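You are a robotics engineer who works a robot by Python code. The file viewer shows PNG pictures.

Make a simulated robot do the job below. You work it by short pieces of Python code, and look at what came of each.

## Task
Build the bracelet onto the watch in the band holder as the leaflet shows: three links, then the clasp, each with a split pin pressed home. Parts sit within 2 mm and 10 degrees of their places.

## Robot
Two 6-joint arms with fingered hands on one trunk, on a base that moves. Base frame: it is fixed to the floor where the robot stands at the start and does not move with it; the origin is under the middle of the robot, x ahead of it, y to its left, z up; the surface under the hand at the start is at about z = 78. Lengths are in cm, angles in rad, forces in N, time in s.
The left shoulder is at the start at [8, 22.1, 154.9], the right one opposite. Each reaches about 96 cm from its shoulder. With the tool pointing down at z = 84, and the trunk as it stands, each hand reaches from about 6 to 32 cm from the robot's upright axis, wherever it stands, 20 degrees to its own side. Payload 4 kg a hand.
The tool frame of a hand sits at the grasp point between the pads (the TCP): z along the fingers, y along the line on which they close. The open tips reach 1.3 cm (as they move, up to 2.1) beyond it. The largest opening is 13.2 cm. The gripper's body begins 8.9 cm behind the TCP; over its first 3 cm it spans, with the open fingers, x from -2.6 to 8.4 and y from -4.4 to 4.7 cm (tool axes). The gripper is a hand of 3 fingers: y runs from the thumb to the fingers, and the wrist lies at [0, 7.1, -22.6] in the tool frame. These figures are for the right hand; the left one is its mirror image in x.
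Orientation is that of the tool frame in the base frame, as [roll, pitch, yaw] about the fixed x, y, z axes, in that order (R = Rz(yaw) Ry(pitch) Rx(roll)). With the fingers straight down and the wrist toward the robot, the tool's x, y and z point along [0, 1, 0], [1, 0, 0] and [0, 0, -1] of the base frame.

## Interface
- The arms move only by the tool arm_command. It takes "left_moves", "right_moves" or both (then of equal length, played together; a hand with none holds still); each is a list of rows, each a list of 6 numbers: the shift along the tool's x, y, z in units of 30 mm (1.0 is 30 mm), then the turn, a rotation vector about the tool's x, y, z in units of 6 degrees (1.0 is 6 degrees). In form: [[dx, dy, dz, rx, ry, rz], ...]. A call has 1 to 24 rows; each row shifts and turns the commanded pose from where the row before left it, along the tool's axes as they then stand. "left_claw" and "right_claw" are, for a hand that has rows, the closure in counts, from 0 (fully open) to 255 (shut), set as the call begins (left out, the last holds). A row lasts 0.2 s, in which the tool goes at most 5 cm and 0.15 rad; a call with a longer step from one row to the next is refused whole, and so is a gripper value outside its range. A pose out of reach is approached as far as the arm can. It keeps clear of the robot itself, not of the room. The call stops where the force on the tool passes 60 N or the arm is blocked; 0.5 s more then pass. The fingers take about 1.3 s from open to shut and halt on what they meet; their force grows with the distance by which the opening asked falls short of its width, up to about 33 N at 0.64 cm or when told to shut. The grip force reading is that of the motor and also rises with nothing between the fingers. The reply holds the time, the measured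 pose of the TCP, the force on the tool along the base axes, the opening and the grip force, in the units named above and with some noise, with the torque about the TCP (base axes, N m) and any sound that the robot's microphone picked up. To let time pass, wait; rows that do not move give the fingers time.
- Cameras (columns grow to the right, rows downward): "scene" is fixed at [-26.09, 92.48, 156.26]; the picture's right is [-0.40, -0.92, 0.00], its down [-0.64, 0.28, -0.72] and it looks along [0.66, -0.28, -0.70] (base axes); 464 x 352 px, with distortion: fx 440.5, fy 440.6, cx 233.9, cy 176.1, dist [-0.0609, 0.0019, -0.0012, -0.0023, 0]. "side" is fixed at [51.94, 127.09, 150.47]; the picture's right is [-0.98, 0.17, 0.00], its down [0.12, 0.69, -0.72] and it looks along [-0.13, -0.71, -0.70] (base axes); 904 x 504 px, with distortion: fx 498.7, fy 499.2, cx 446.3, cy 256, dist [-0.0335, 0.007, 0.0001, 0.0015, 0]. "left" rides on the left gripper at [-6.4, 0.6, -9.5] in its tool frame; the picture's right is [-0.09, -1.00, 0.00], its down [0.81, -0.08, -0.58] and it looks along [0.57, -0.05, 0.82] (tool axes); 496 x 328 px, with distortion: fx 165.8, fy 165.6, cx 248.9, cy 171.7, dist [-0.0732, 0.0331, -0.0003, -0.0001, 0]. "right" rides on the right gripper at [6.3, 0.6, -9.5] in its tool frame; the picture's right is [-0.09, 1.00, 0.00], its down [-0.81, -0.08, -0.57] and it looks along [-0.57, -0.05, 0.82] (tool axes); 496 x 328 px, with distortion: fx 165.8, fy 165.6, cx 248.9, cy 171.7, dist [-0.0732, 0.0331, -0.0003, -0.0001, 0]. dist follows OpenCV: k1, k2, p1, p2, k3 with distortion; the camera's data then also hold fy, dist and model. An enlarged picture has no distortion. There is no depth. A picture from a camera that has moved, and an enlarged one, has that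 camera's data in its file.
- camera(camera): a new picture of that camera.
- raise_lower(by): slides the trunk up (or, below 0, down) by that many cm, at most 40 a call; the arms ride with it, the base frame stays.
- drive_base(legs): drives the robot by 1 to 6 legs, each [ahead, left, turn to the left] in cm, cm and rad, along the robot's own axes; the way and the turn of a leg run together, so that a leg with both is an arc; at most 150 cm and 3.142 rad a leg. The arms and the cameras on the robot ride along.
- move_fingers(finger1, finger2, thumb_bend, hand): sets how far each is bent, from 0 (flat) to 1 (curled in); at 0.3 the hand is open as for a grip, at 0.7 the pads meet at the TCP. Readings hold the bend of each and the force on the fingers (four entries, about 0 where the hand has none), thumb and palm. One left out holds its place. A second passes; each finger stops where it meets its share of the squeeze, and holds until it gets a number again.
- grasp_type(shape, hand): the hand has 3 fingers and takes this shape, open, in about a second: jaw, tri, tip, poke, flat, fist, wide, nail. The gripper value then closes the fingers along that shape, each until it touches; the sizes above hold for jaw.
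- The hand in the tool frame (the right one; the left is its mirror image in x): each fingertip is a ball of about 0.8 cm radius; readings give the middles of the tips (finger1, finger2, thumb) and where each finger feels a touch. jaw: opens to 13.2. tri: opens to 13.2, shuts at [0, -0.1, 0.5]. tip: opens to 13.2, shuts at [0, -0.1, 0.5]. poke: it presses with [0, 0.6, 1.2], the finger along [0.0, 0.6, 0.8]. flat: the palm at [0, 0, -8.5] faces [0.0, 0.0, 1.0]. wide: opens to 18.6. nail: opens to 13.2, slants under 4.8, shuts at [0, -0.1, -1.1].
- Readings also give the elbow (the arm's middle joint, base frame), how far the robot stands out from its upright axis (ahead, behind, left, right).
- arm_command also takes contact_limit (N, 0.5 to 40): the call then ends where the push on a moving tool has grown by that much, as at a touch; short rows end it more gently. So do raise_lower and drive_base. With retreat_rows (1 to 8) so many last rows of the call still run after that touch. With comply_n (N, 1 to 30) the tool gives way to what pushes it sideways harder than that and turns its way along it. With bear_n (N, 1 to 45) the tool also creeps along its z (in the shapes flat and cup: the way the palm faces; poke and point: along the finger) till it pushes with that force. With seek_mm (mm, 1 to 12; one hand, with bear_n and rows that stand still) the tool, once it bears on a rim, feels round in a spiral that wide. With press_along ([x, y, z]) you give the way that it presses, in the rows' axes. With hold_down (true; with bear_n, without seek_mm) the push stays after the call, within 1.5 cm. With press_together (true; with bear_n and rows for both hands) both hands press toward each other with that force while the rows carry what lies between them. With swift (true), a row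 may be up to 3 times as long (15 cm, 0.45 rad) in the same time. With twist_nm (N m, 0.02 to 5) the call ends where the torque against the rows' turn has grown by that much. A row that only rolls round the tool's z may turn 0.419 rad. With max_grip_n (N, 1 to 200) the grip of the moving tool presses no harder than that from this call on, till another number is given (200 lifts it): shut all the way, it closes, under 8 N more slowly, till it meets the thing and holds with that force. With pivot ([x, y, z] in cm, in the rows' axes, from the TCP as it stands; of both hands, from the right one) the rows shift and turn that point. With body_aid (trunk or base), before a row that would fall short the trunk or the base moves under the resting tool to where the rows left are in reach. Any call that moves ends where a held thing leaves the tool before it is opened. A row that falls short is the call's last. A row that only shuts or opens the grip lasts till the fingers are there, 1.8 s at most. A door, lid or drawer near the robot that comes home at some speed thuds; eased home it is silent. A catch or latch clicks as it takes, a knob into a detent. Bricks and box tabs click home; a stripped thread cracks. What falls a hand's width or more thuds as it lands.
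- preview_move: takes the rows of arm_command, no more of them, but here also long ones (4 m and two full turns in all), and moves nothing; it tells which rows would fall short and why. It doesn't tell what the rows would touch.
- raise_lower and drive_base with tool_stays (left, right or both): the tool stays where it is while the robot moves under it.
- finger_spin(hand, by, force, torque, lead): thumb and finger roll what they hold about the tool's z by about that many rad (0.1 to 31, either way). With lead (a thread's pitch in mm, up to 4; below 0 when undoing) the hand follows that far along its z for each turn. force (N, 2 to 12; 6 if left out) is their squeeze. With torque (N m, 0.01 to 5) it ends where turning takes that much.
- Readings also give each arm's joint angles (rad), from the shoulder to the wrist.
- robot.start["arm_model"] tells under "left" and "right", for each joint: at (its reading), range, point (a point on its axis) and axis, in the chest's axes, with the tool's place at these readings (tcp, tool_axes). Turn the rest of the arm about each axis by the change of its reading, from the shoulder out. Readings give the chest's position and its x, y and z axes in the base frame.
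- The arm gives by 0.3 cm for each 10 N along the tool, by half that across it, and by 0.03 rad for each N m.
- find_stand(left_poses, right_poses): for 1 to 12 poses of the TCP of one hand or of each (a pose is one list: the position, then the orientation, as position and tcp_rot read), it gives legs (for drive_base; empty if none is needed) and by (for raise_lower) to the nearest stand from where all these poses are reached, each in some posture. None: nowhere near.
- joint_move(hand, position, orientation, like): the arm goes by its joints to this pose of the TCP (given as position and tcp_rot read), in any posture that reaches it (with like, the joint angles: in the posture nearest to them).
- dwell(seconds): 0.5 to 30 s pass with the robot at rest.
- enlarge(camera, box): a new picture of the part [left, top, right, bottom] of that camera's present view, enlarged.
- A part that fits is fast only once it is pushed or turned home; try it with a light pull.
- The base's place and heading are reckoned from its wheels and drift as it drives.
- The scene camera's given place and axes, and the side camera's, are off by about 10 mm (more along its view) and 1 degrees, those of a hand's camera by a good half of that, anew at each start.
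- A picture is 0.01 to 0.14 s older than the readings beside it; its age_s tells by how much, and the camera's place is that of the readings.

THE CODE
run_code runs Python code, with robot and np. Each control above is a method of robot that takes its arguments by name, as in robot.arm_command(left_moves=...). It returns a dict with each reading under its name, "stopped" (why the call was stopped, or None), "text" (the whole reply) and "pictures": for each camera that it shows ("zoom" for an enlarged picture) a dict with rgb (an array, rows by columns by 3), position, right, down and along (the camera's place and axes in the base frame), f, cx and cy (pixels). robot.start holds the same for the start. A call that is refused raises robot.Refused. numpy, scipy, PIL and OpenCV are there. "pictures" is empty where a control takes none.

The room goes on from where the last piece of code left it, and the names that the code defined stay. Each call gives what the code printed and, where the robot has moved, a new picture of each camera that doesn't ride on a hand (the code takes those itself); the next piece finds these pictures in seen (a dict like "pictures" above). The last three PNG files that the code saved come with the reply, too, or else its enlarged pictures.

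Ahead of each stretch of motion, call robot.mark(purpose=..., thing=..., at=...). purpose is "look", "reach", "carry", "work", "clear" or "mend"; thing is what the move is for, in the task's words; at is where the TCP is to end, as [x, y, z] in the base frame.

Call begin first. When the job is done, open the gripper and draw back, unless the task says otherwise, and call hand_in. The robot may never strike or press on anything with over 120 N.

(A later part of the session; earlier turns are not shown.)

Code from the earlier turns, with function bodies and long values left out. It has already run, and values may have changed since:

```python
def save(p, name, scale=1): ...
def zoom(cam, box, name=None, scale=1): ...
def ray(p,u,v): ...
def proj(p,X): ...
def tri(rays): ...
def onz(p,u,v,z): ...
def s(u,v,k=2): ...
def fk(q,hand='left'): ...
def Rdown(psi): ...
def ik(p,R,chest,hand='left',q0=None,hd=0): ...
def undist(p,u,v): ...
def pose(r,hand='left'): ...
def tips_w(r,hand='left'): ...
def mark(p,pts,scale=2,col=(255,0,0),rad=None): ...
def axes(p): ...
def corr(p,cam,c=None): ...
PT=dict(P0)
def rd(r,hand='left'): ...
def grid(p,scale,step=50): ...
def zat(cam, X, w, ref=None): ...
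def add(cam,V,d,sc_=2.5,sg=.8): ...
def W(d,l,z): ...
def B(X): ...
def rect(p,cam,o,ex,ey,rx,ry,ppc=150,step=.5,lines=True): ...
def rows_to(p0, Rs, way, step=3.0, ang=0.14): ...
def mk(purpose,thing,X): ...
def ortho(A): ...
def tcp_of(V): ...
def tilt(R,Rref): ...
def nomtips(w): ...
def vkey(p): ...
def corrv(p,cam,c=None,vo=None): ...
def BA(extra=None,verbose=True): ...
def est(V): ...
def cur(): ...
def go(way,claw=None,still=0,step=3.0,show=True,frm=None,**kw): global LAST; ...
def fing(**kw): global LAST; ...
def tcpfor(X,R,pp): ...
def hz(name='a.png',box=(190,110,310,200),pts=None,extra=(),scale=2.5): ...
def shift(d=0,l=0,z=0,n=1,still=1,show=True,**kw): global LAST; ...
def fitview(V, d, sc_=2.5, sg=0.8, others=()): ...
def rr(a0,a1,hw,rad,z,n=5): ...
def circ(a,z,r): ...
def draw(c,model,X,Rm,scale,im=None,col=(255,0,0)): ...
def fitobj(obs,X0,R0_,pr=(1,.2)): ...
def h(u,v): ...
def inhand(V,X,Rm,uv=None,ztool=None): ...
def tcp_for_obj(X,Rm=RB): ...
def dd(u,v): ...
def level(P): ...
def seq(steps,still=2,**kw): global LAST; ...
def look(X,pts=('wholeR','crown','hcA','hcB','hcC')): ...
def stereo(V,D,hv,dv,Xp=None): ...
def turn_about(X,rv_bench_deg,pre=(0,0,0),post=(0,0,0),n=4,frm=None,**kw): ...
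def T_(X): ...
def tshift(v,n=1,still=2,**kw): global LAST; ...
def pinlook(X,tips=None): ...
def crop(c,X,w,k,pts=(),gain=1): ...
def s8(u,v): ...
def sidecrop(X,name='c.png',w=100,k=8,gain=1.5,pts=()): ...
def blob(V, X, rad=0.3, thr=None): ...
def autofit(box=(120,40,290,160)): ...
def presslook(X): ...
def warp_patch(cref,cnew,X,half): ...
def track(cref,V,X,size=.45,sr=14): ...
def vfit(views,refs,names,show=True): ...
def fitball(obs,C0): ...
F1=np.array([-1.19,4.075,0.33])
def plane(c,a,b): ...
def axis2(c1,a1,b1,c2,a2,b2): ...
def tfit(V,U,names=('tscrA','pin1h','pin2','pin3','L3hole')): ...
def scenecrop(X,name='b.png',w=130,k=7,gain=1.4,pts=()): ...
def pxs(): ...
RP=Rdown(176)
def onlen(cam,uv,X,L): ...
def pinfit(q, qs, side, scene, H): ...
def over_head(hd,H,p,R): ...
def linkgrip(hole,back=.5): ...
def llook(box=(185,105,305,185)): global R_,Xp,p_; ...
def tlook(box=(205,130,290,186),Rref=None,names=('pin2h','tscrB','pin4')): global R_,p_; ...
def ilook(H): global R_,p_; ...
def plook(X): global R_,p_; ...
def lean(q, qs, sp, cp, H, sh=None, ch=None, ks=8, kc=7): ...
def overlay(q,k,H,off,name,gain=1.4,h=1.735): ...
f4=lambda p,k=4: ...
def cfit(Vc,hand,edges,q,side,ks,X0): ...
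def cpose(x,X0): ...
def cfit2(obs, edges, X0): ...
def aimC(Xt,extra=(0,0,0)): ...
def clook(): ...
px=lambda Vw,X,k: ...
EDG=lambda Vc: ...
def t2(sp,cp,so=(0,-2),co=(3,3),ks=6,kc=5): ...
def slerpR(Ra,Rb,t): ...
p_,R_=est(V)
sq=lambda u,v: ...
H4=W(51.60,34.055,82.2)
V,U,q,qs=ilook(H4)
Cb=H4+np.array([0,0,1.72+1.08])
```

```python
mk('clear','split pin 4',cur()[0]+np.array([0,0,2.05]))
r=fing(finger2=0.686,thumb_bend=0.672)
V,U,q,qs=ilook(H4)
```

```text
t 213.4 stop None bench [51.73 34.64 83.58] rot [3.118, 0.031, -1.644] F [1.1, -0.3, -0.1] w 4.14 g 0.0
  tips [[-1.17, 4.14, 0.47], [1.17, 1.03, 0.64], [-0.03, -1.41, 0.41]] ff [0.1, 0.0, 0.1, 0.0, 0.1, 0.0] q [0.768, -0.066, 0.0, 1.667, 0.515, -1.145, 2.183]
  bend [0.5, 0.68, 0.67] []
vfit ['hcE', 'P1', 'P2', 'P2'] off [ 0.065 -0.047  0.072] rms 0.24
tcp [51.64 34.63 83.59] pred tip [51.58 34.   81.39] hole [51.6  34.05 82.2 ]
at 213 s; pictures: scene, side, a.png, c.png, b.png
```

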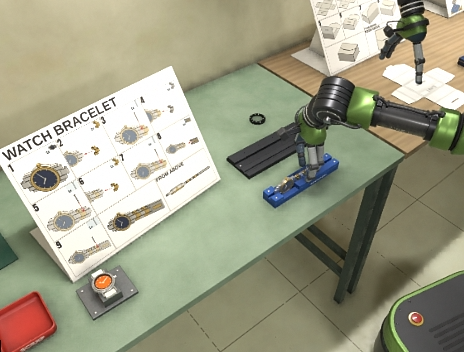

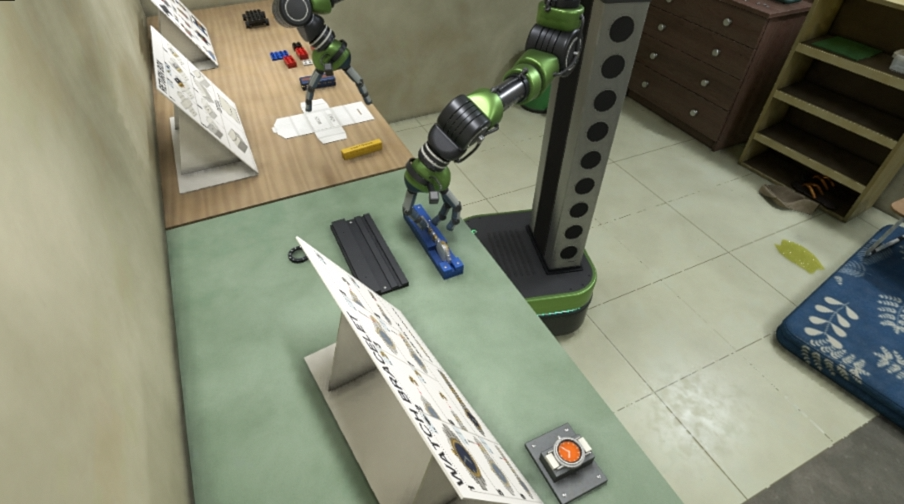

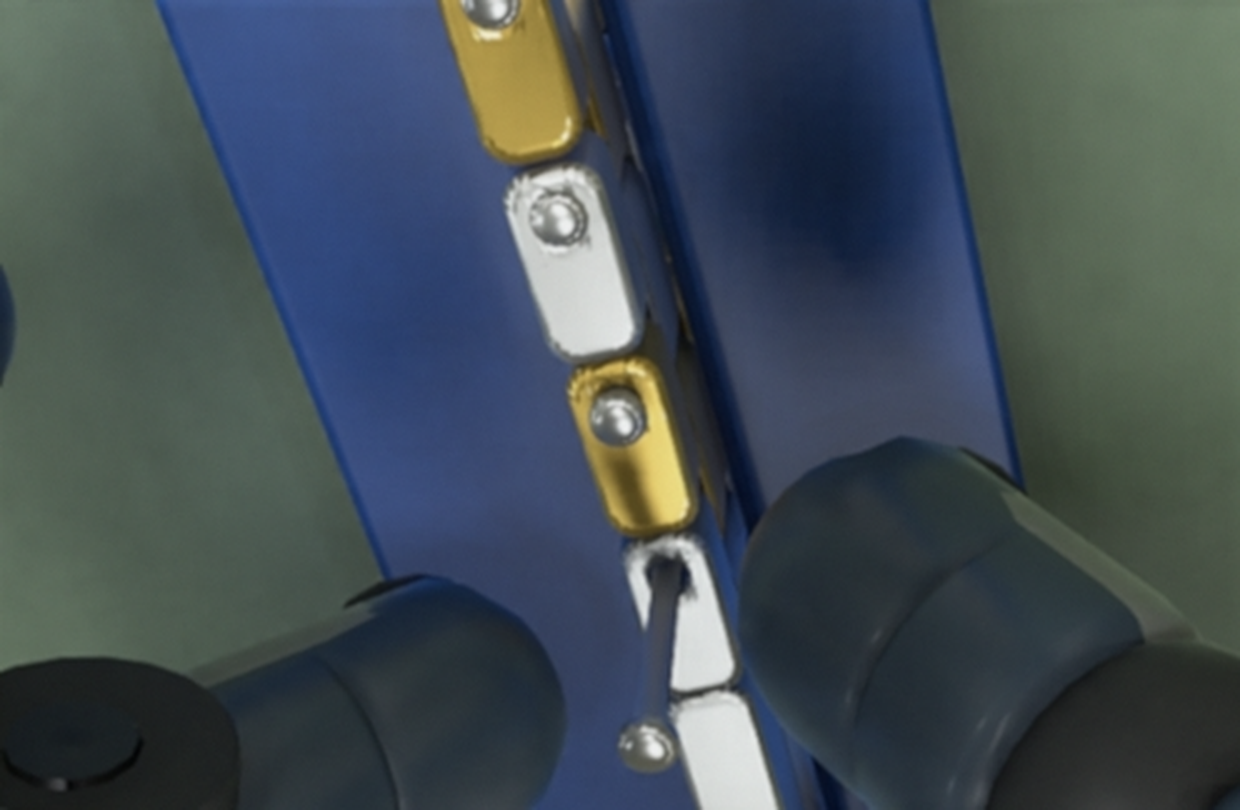

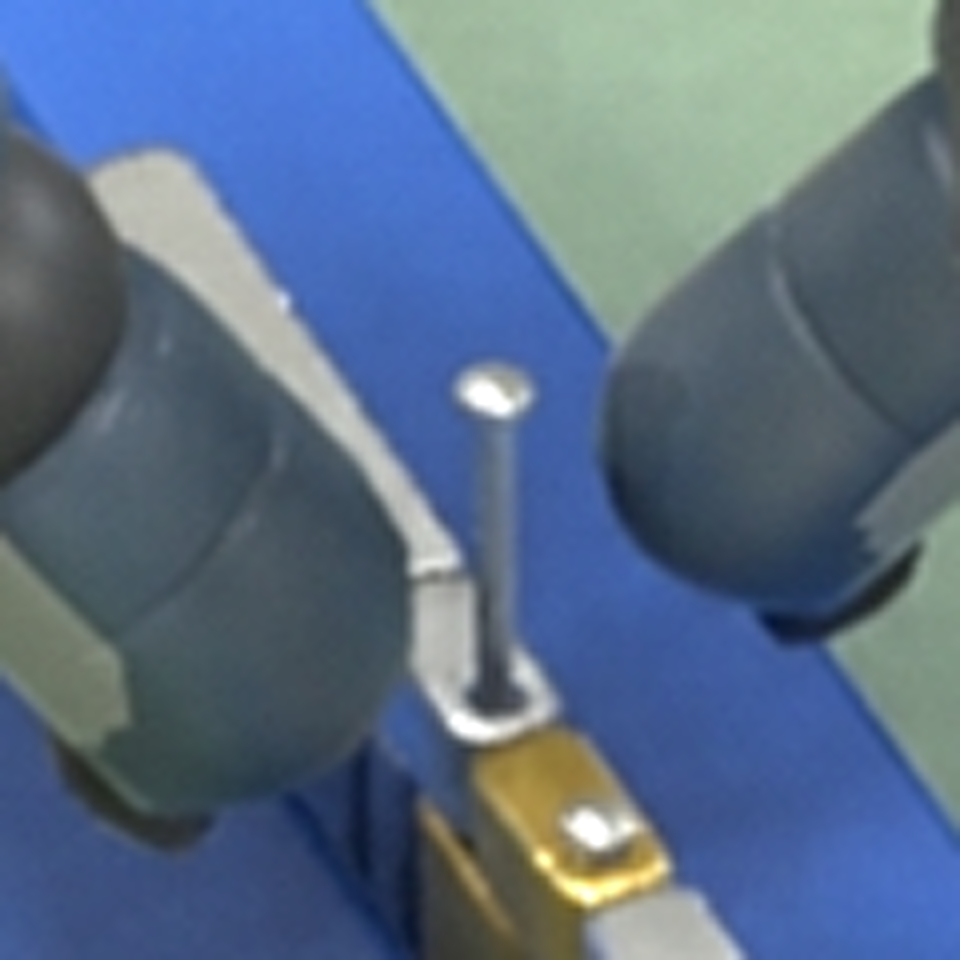

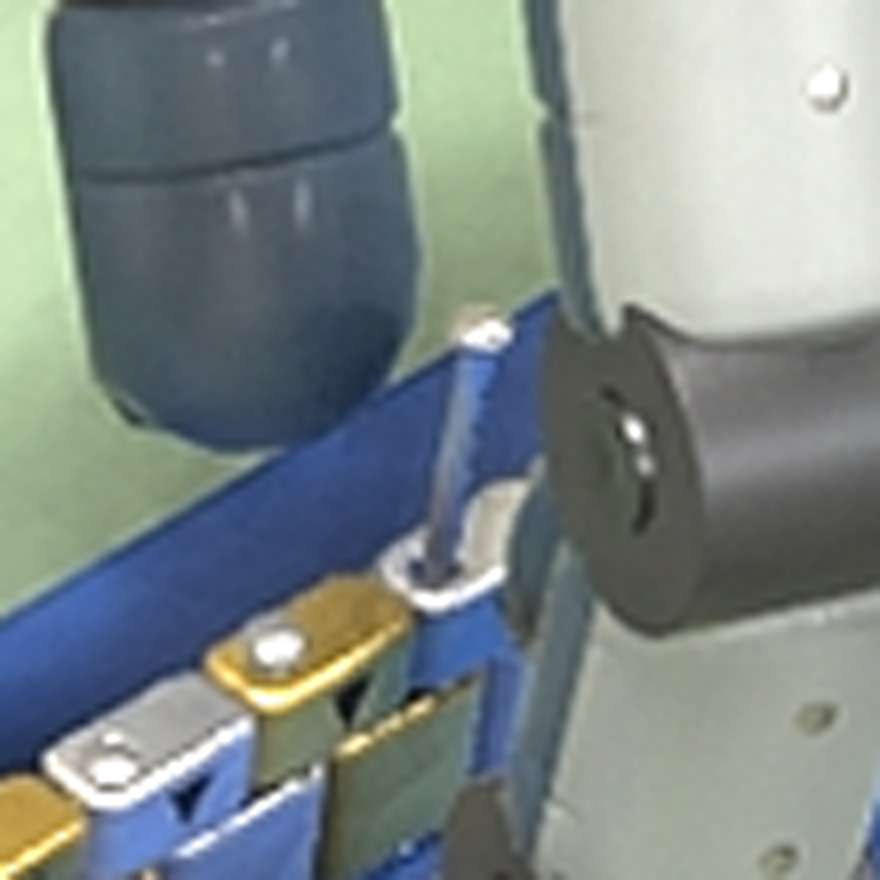

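```python
o=pinfit(q,qs,dict(hole=(491,693),head=(495,391),tip=(492,693)),dict(hole=(432,562),head=(483,329),tip=(435,566)),H4)
hd4=o['head'] if isinstance(o,dict) else None
print(B(hd4))
Cb=np.array([hd4[0],hd4[1],hd4[2]+1.12])
pt=Cb-RP@F1
mk('reach','split pin 4',pt)
up=p_+np.array([0,0,2.1])
r=go([(p_+np.array([0,0,1.0]),R_),(up,R_),(up+W(0.3,-0.27,0.15)-W(0,0,0),R_),(np.array([pt[0],pt[1],up[2]]),RP),(pt,RP)],frm=(p_,R_),still=2,step=1.5)
V,U,q=plook(H4+np.array([0,0,1.2]))
qs=scenecrop(H4+np.array([0,0,1.2]))
```

```text
head [-0.067 -0.05   1.661] 0.004 tool [ 0.616 -0.109 -0.291]
tip [-0.013 -0.015 -0.022] 0.005 tool [ 0.616 -0.186  1.39 ]
len 1.68 axis [-0.032 -0.021  0.999]
offs [-2.  3.] [-3.  2.]
[51.53349119 34.00534983 83.86088676]
t 215.6 stop None bench [54.97 31.49 85.25] rot [3.137, 0.004, -1.636] F [0.6, 0.5, 0.6] w 4.14 g 0.0
  tips [[-1.17, 4.14, 0.47], [1.25, 1.11, 0.52], [-0.03, -1.41, 0.41]] ff [0.0, 0.0, 0.0, 0.1, 0.0, 0.1] q [0.672, -0.023, 0.0, 1.667, 0.49, -1.138, 2.309]
vfit ['P2', 'hcB', 'hcC', 'P1', 'P2'] off [ 0.042 -0.06   0.009] rms 0.45
tcp [54.94 31.54 85.32] ball [51.49 34.01 85.01]
at 216 s; pictures: scene, side, a.png, c.png, b.png
```

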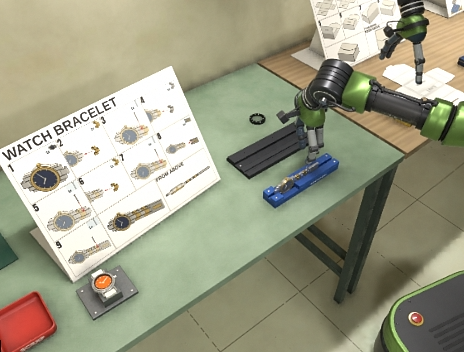

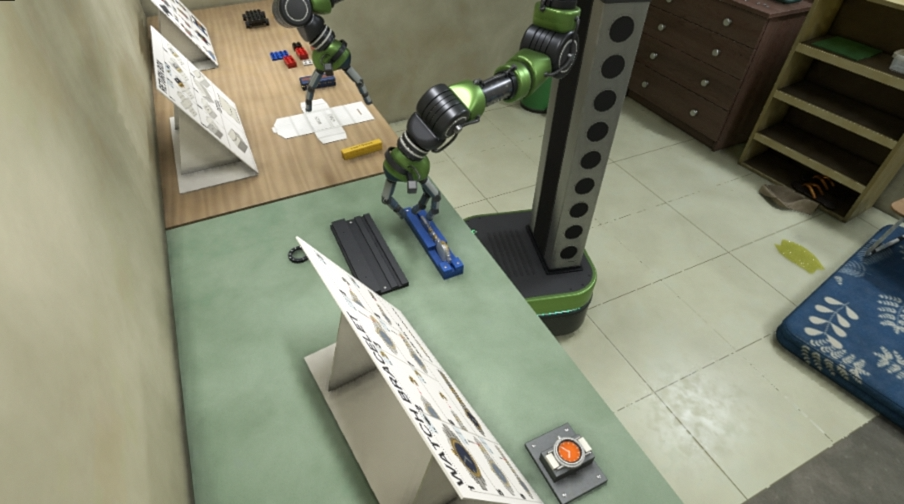

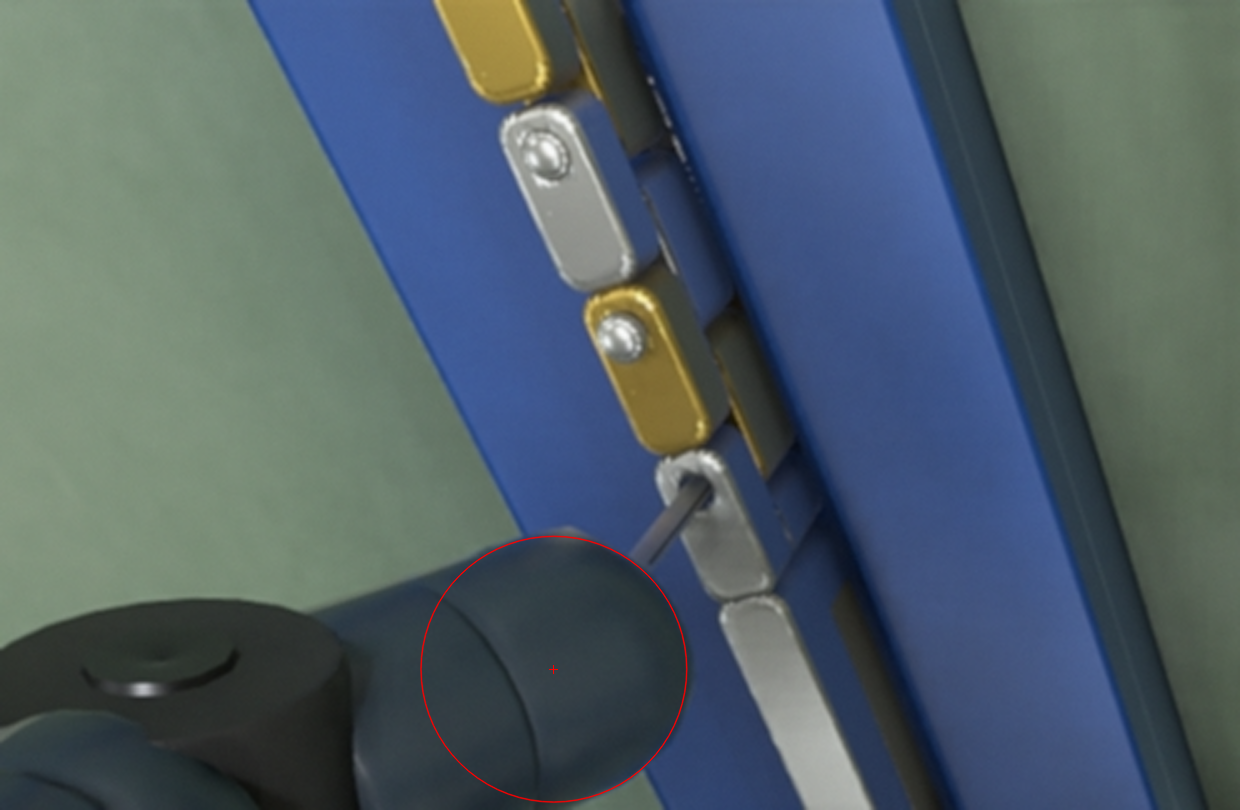

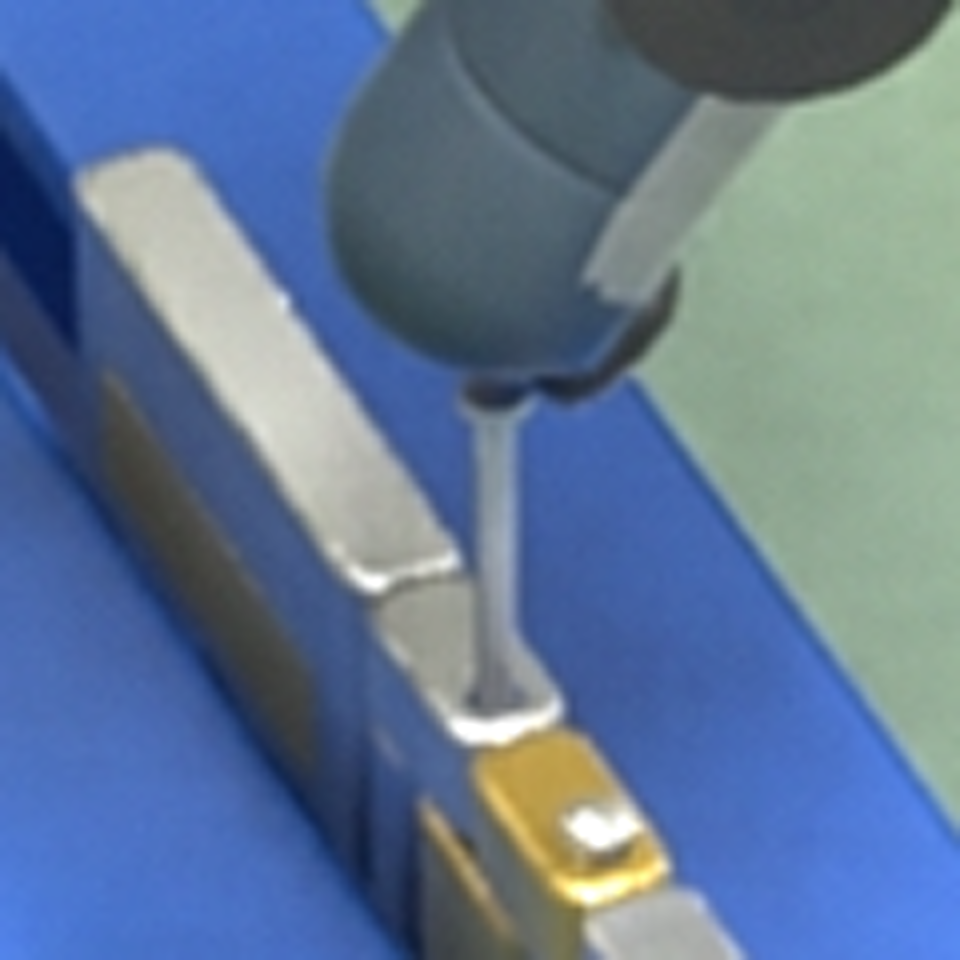

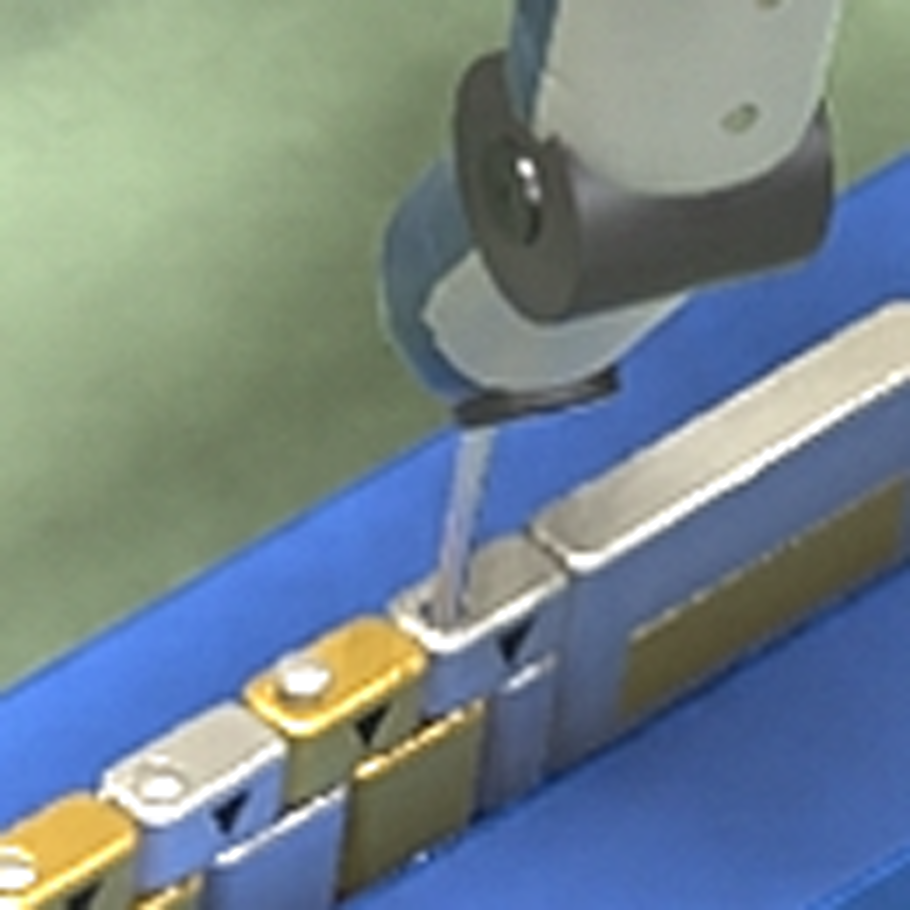

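```python
mk('work','split pin 4',cur()[0]+np.array([0,0,-2.0]))
r=seq([(0.12,0.04,-0.15,3),(0,0,-0.2,2),(0.01,0,-0.45,4)],still=2,contact_limit=7)
V,U,q=plook(H4+np.array([0,0,1.2]))
qs=scenecrop(H4+np.array([0,0,1.2]))
```

```text
t 218.4 stop None bench [55.21 31.6  84.54] rot [3.135, 0.006, -1.637] F [0.2, -0.8, 1.3] w 4.18 g 1.0
  tips [[-1.24, 4.13, 0.65], [1.25, 1.11, 0.52], [-0.03, -1.41, 0.41]] ff [1.9, 0.1, 0.1, 0.0, 0.0, 0.0] q [0.67, -0.016, 0.0, 1.637, 0.492, -1.119, 2.3]
  meanF bench [-0.3   0.48  3.45]
   [[-1.17, 4.2, 1.34], None, None] []
vfit ['P2', 'hcC', 'P1', 'P2'] off [0.047 0.002 0.089] rms 1.55
tcp [55.14 31.63 84.71] ball [51.69 34.1  84.41]
at 219 s; pictures: scene, side, a.png, c.png, b.png
```

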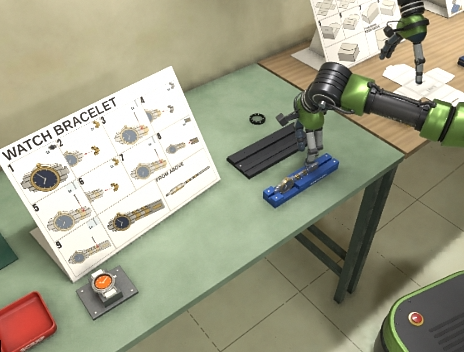

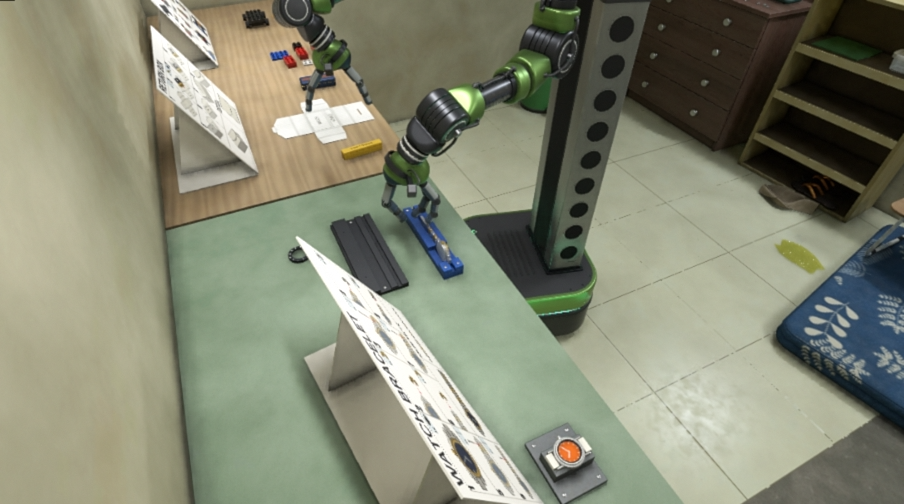

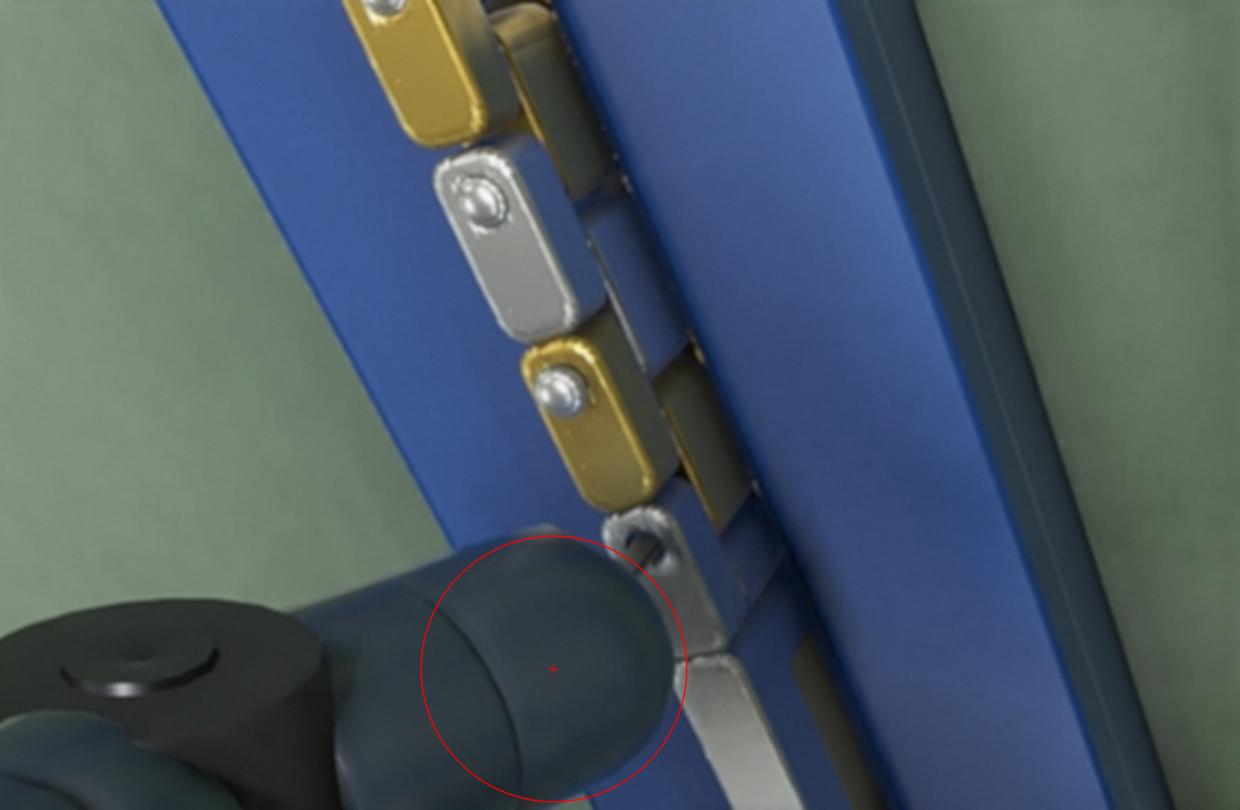

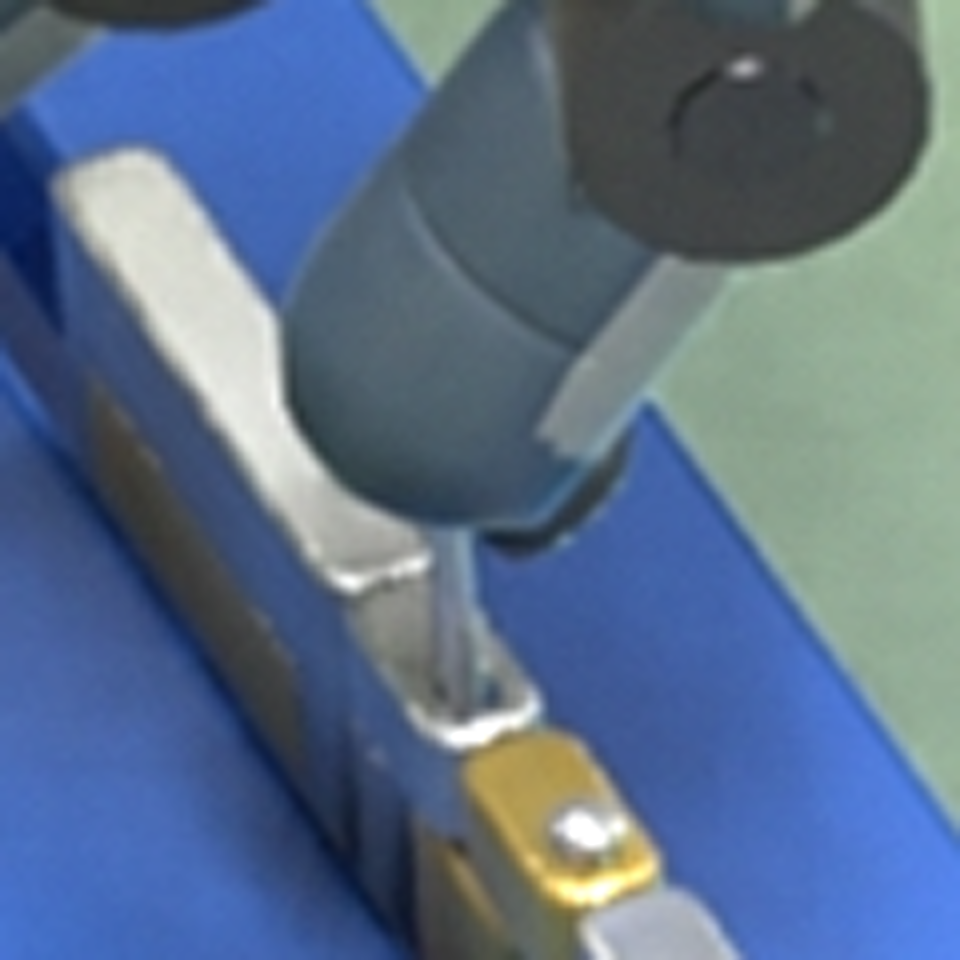

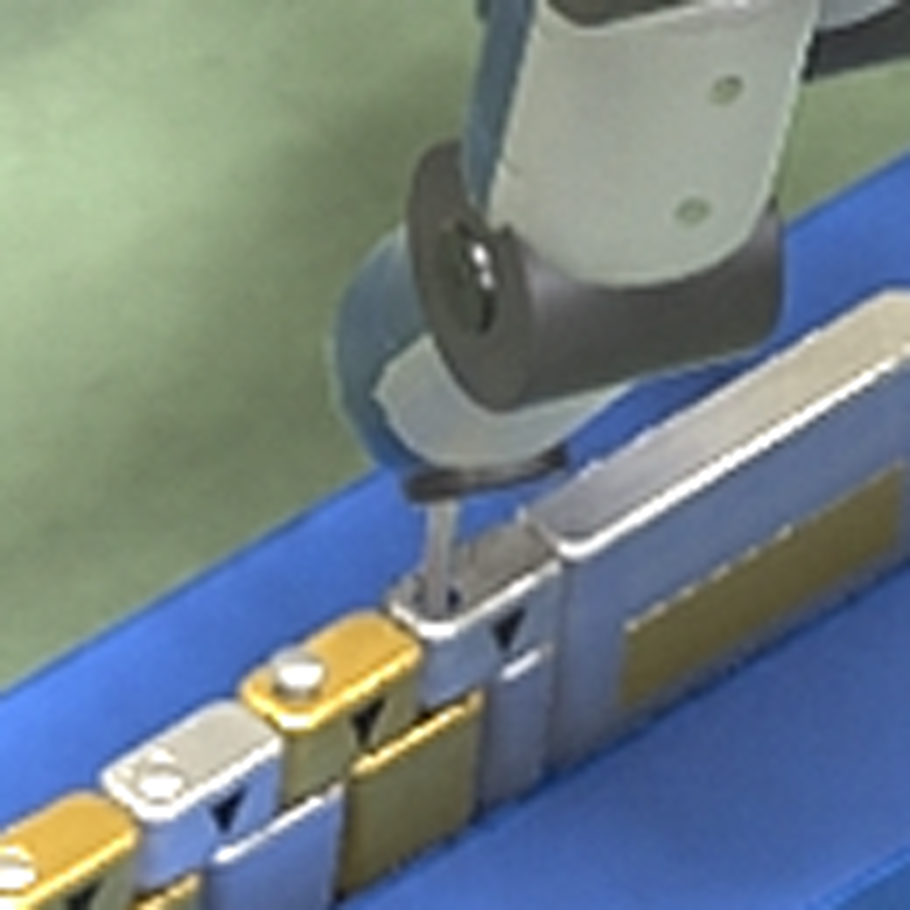

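```python
r=seq([(-0.11,-0.03,-0.4,3),(0,0,-0.7,4),(0,0,-0.52,6)],still=2,contact_limit=11)
V,U,q=plook(H4+np.array([0,0,1.2]))
qs=scenecrop(H4+np.array([0,0,1.2]))
```

```text
t 222.5 stop None bench [54.95 31.64 83.33] rot [3.128, 0.01, -1.636] F [1.0, 0.8, 9.0] w 4.19 g 4.3
  tips [[-1.22, 4.17, 0.37], [1.25, 1.11, 0.52], [-0.03, -1.41, 0.41]] ff [9.0, 0.1, 0.0, 0.1, 0.1, 0.1] q [0.667, -0.012, 0.0, 1.599, 0.492, -1.087, 2.285]
  meanF bench [ 0.12 -0.81  9.19]
   [[-1.06, 4.21, 1.28], None, None] ['heard: snap']
vfit ['P2', 'P1', 'P2'] off [0.087 0.067 0.042] rms 0.27
tcp [55.04 31.61 83.34] ball [51.58 34.08 83.07]
at 223 s; pictures: scene, side, a.png, c.png, b.png
```

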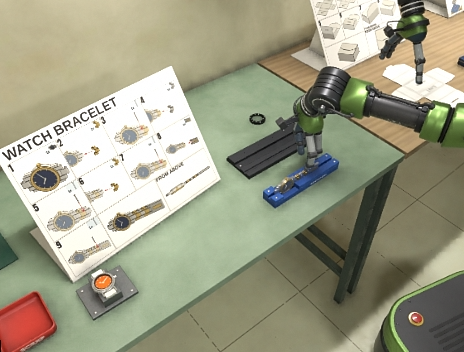

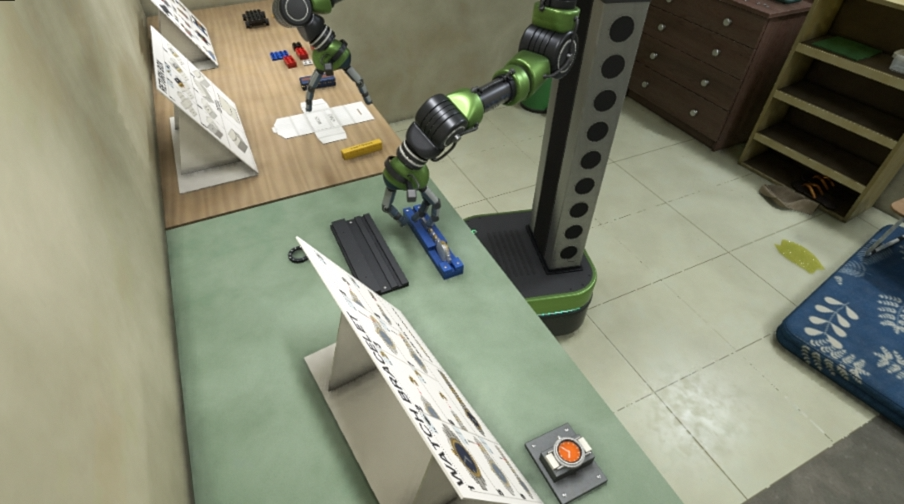

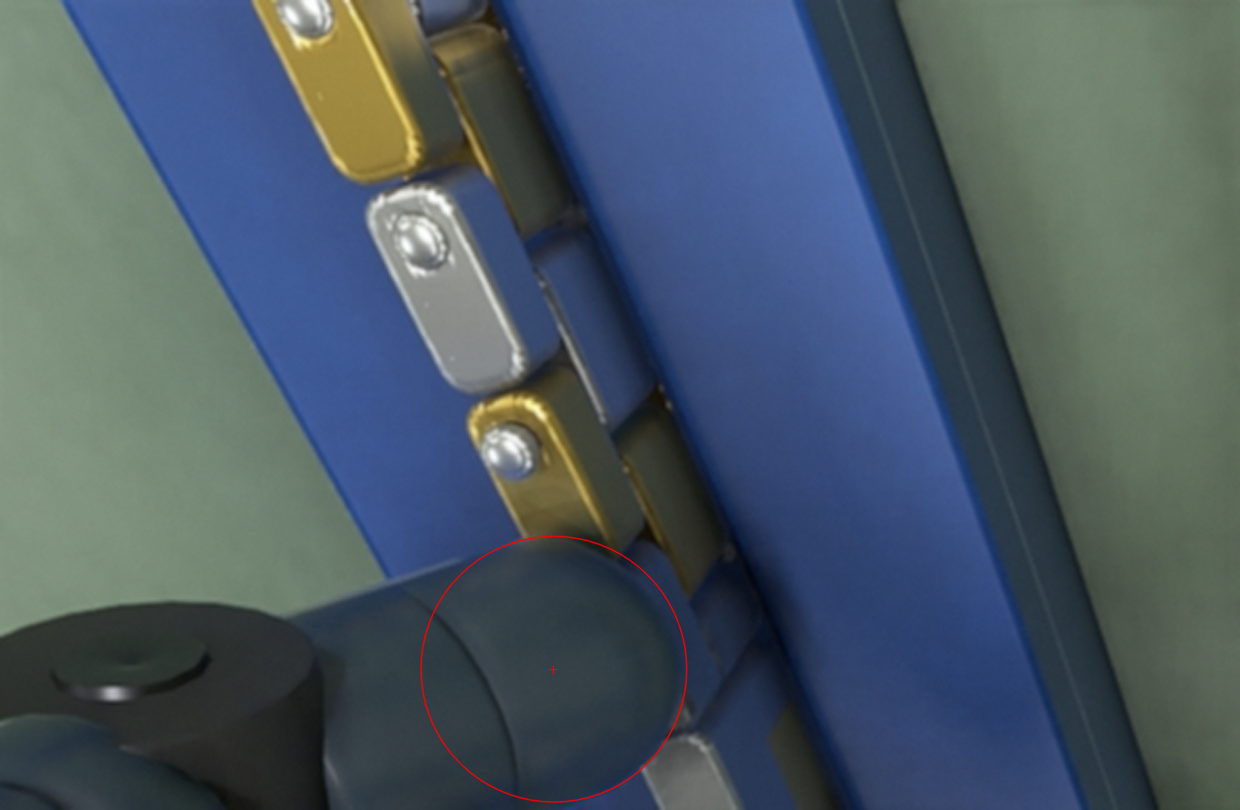

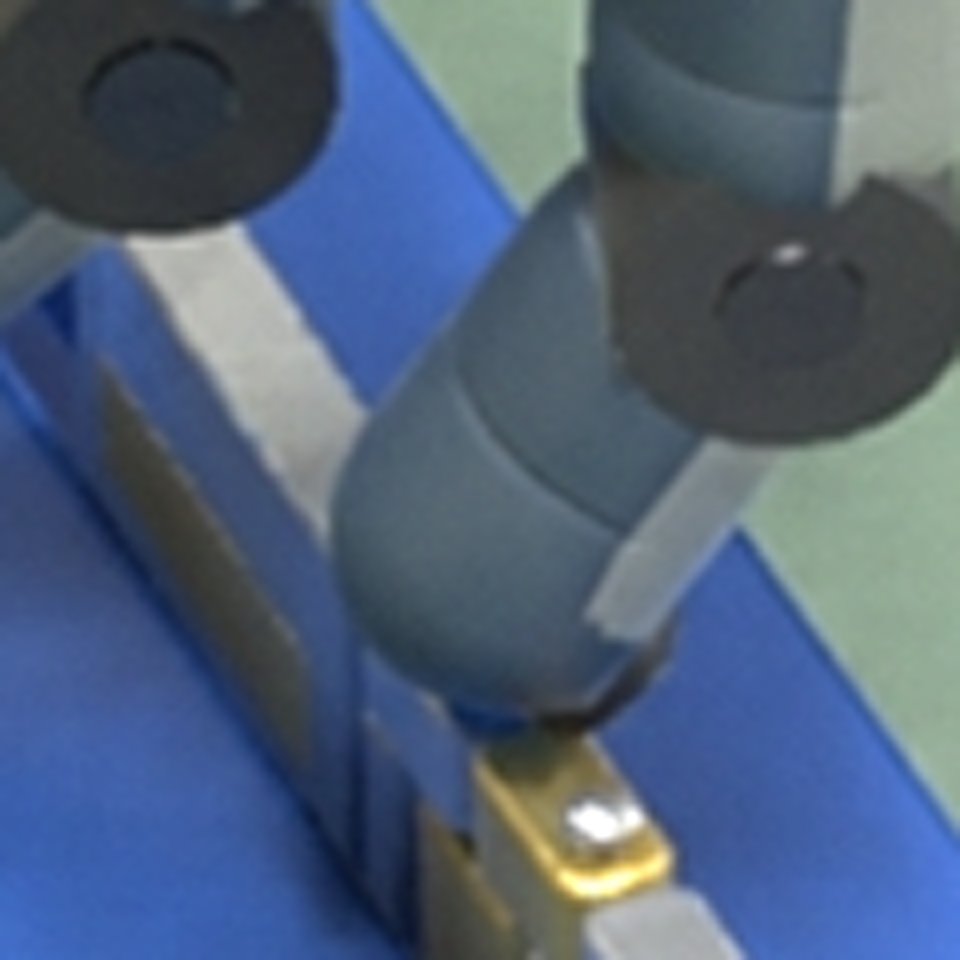

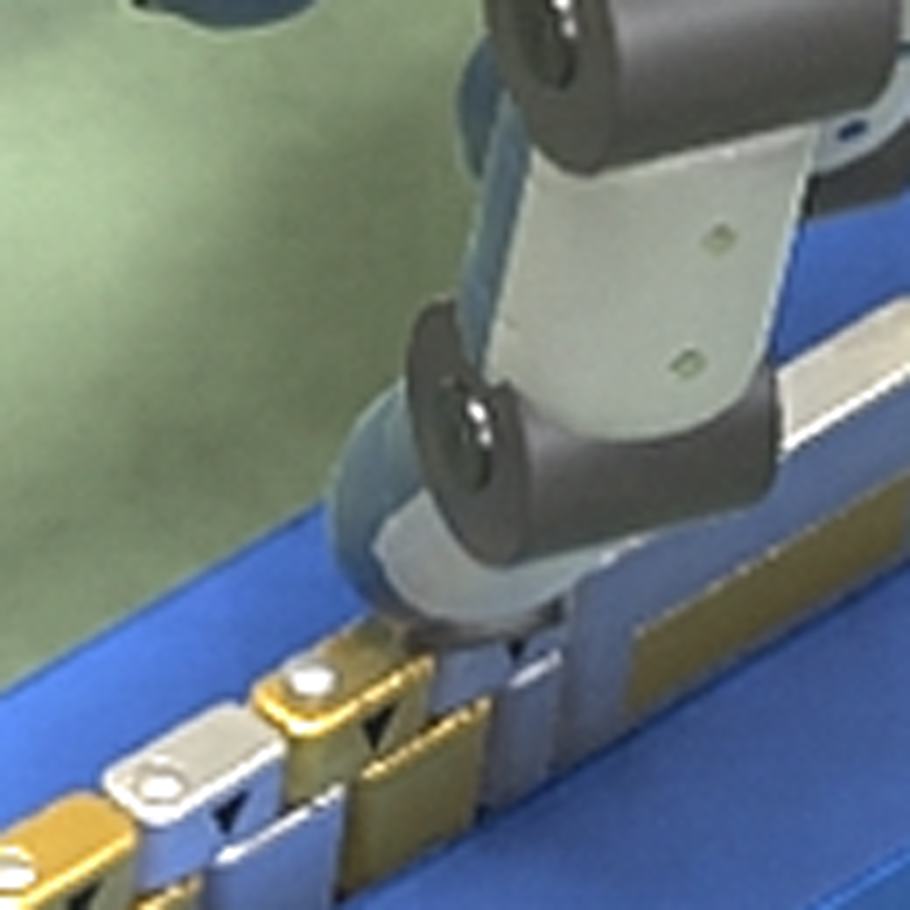

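```python
mk('mend','split pin 3',cur()[0]+W(0.03,1.14,-0.05)-W(0,0,0))
r=seq([(0,0,0.5,2),(0.01,0.25,0.3,1),(0.02,0.89,0,3)],still=2)
V,U,q=plook(PT['P3']+np.array([0,0,0.3]))
qs=scenecrop(PT['P3']+np.array([0,0,0.3]),gain=1.2)
```

```text
t 224.2 stop None bench [55.04 32.63 83.59] rot [3.137, 0.005, -1.638] F [-0.1, 0.4, 0.2] w 4.24 g 0.1
  tips [[-1.24, 4.23, 0.51], [1.25, 1.11, 0.52], [-0.03, -1.41, 0.41]] ff [0.0, 0.1, 0.1, 0.0, 0.1, 0.0] q [0.698, -0.007, 0.0, 1.602, 0.517, -1.107, 2.255]
  meanF bench [-0.2   0.23 -0.07]
   None []
vfit ['P1', 'P2', 'hcC', 'P1', 'P2'] off [ 0.007 -0.046  0.146] rms 0.31
tcp [54.99 32.65 83.67] ball [51.54 35.13 83.36]
at 224 s; pictures: scene, side, a.png, c.png, b.png
```

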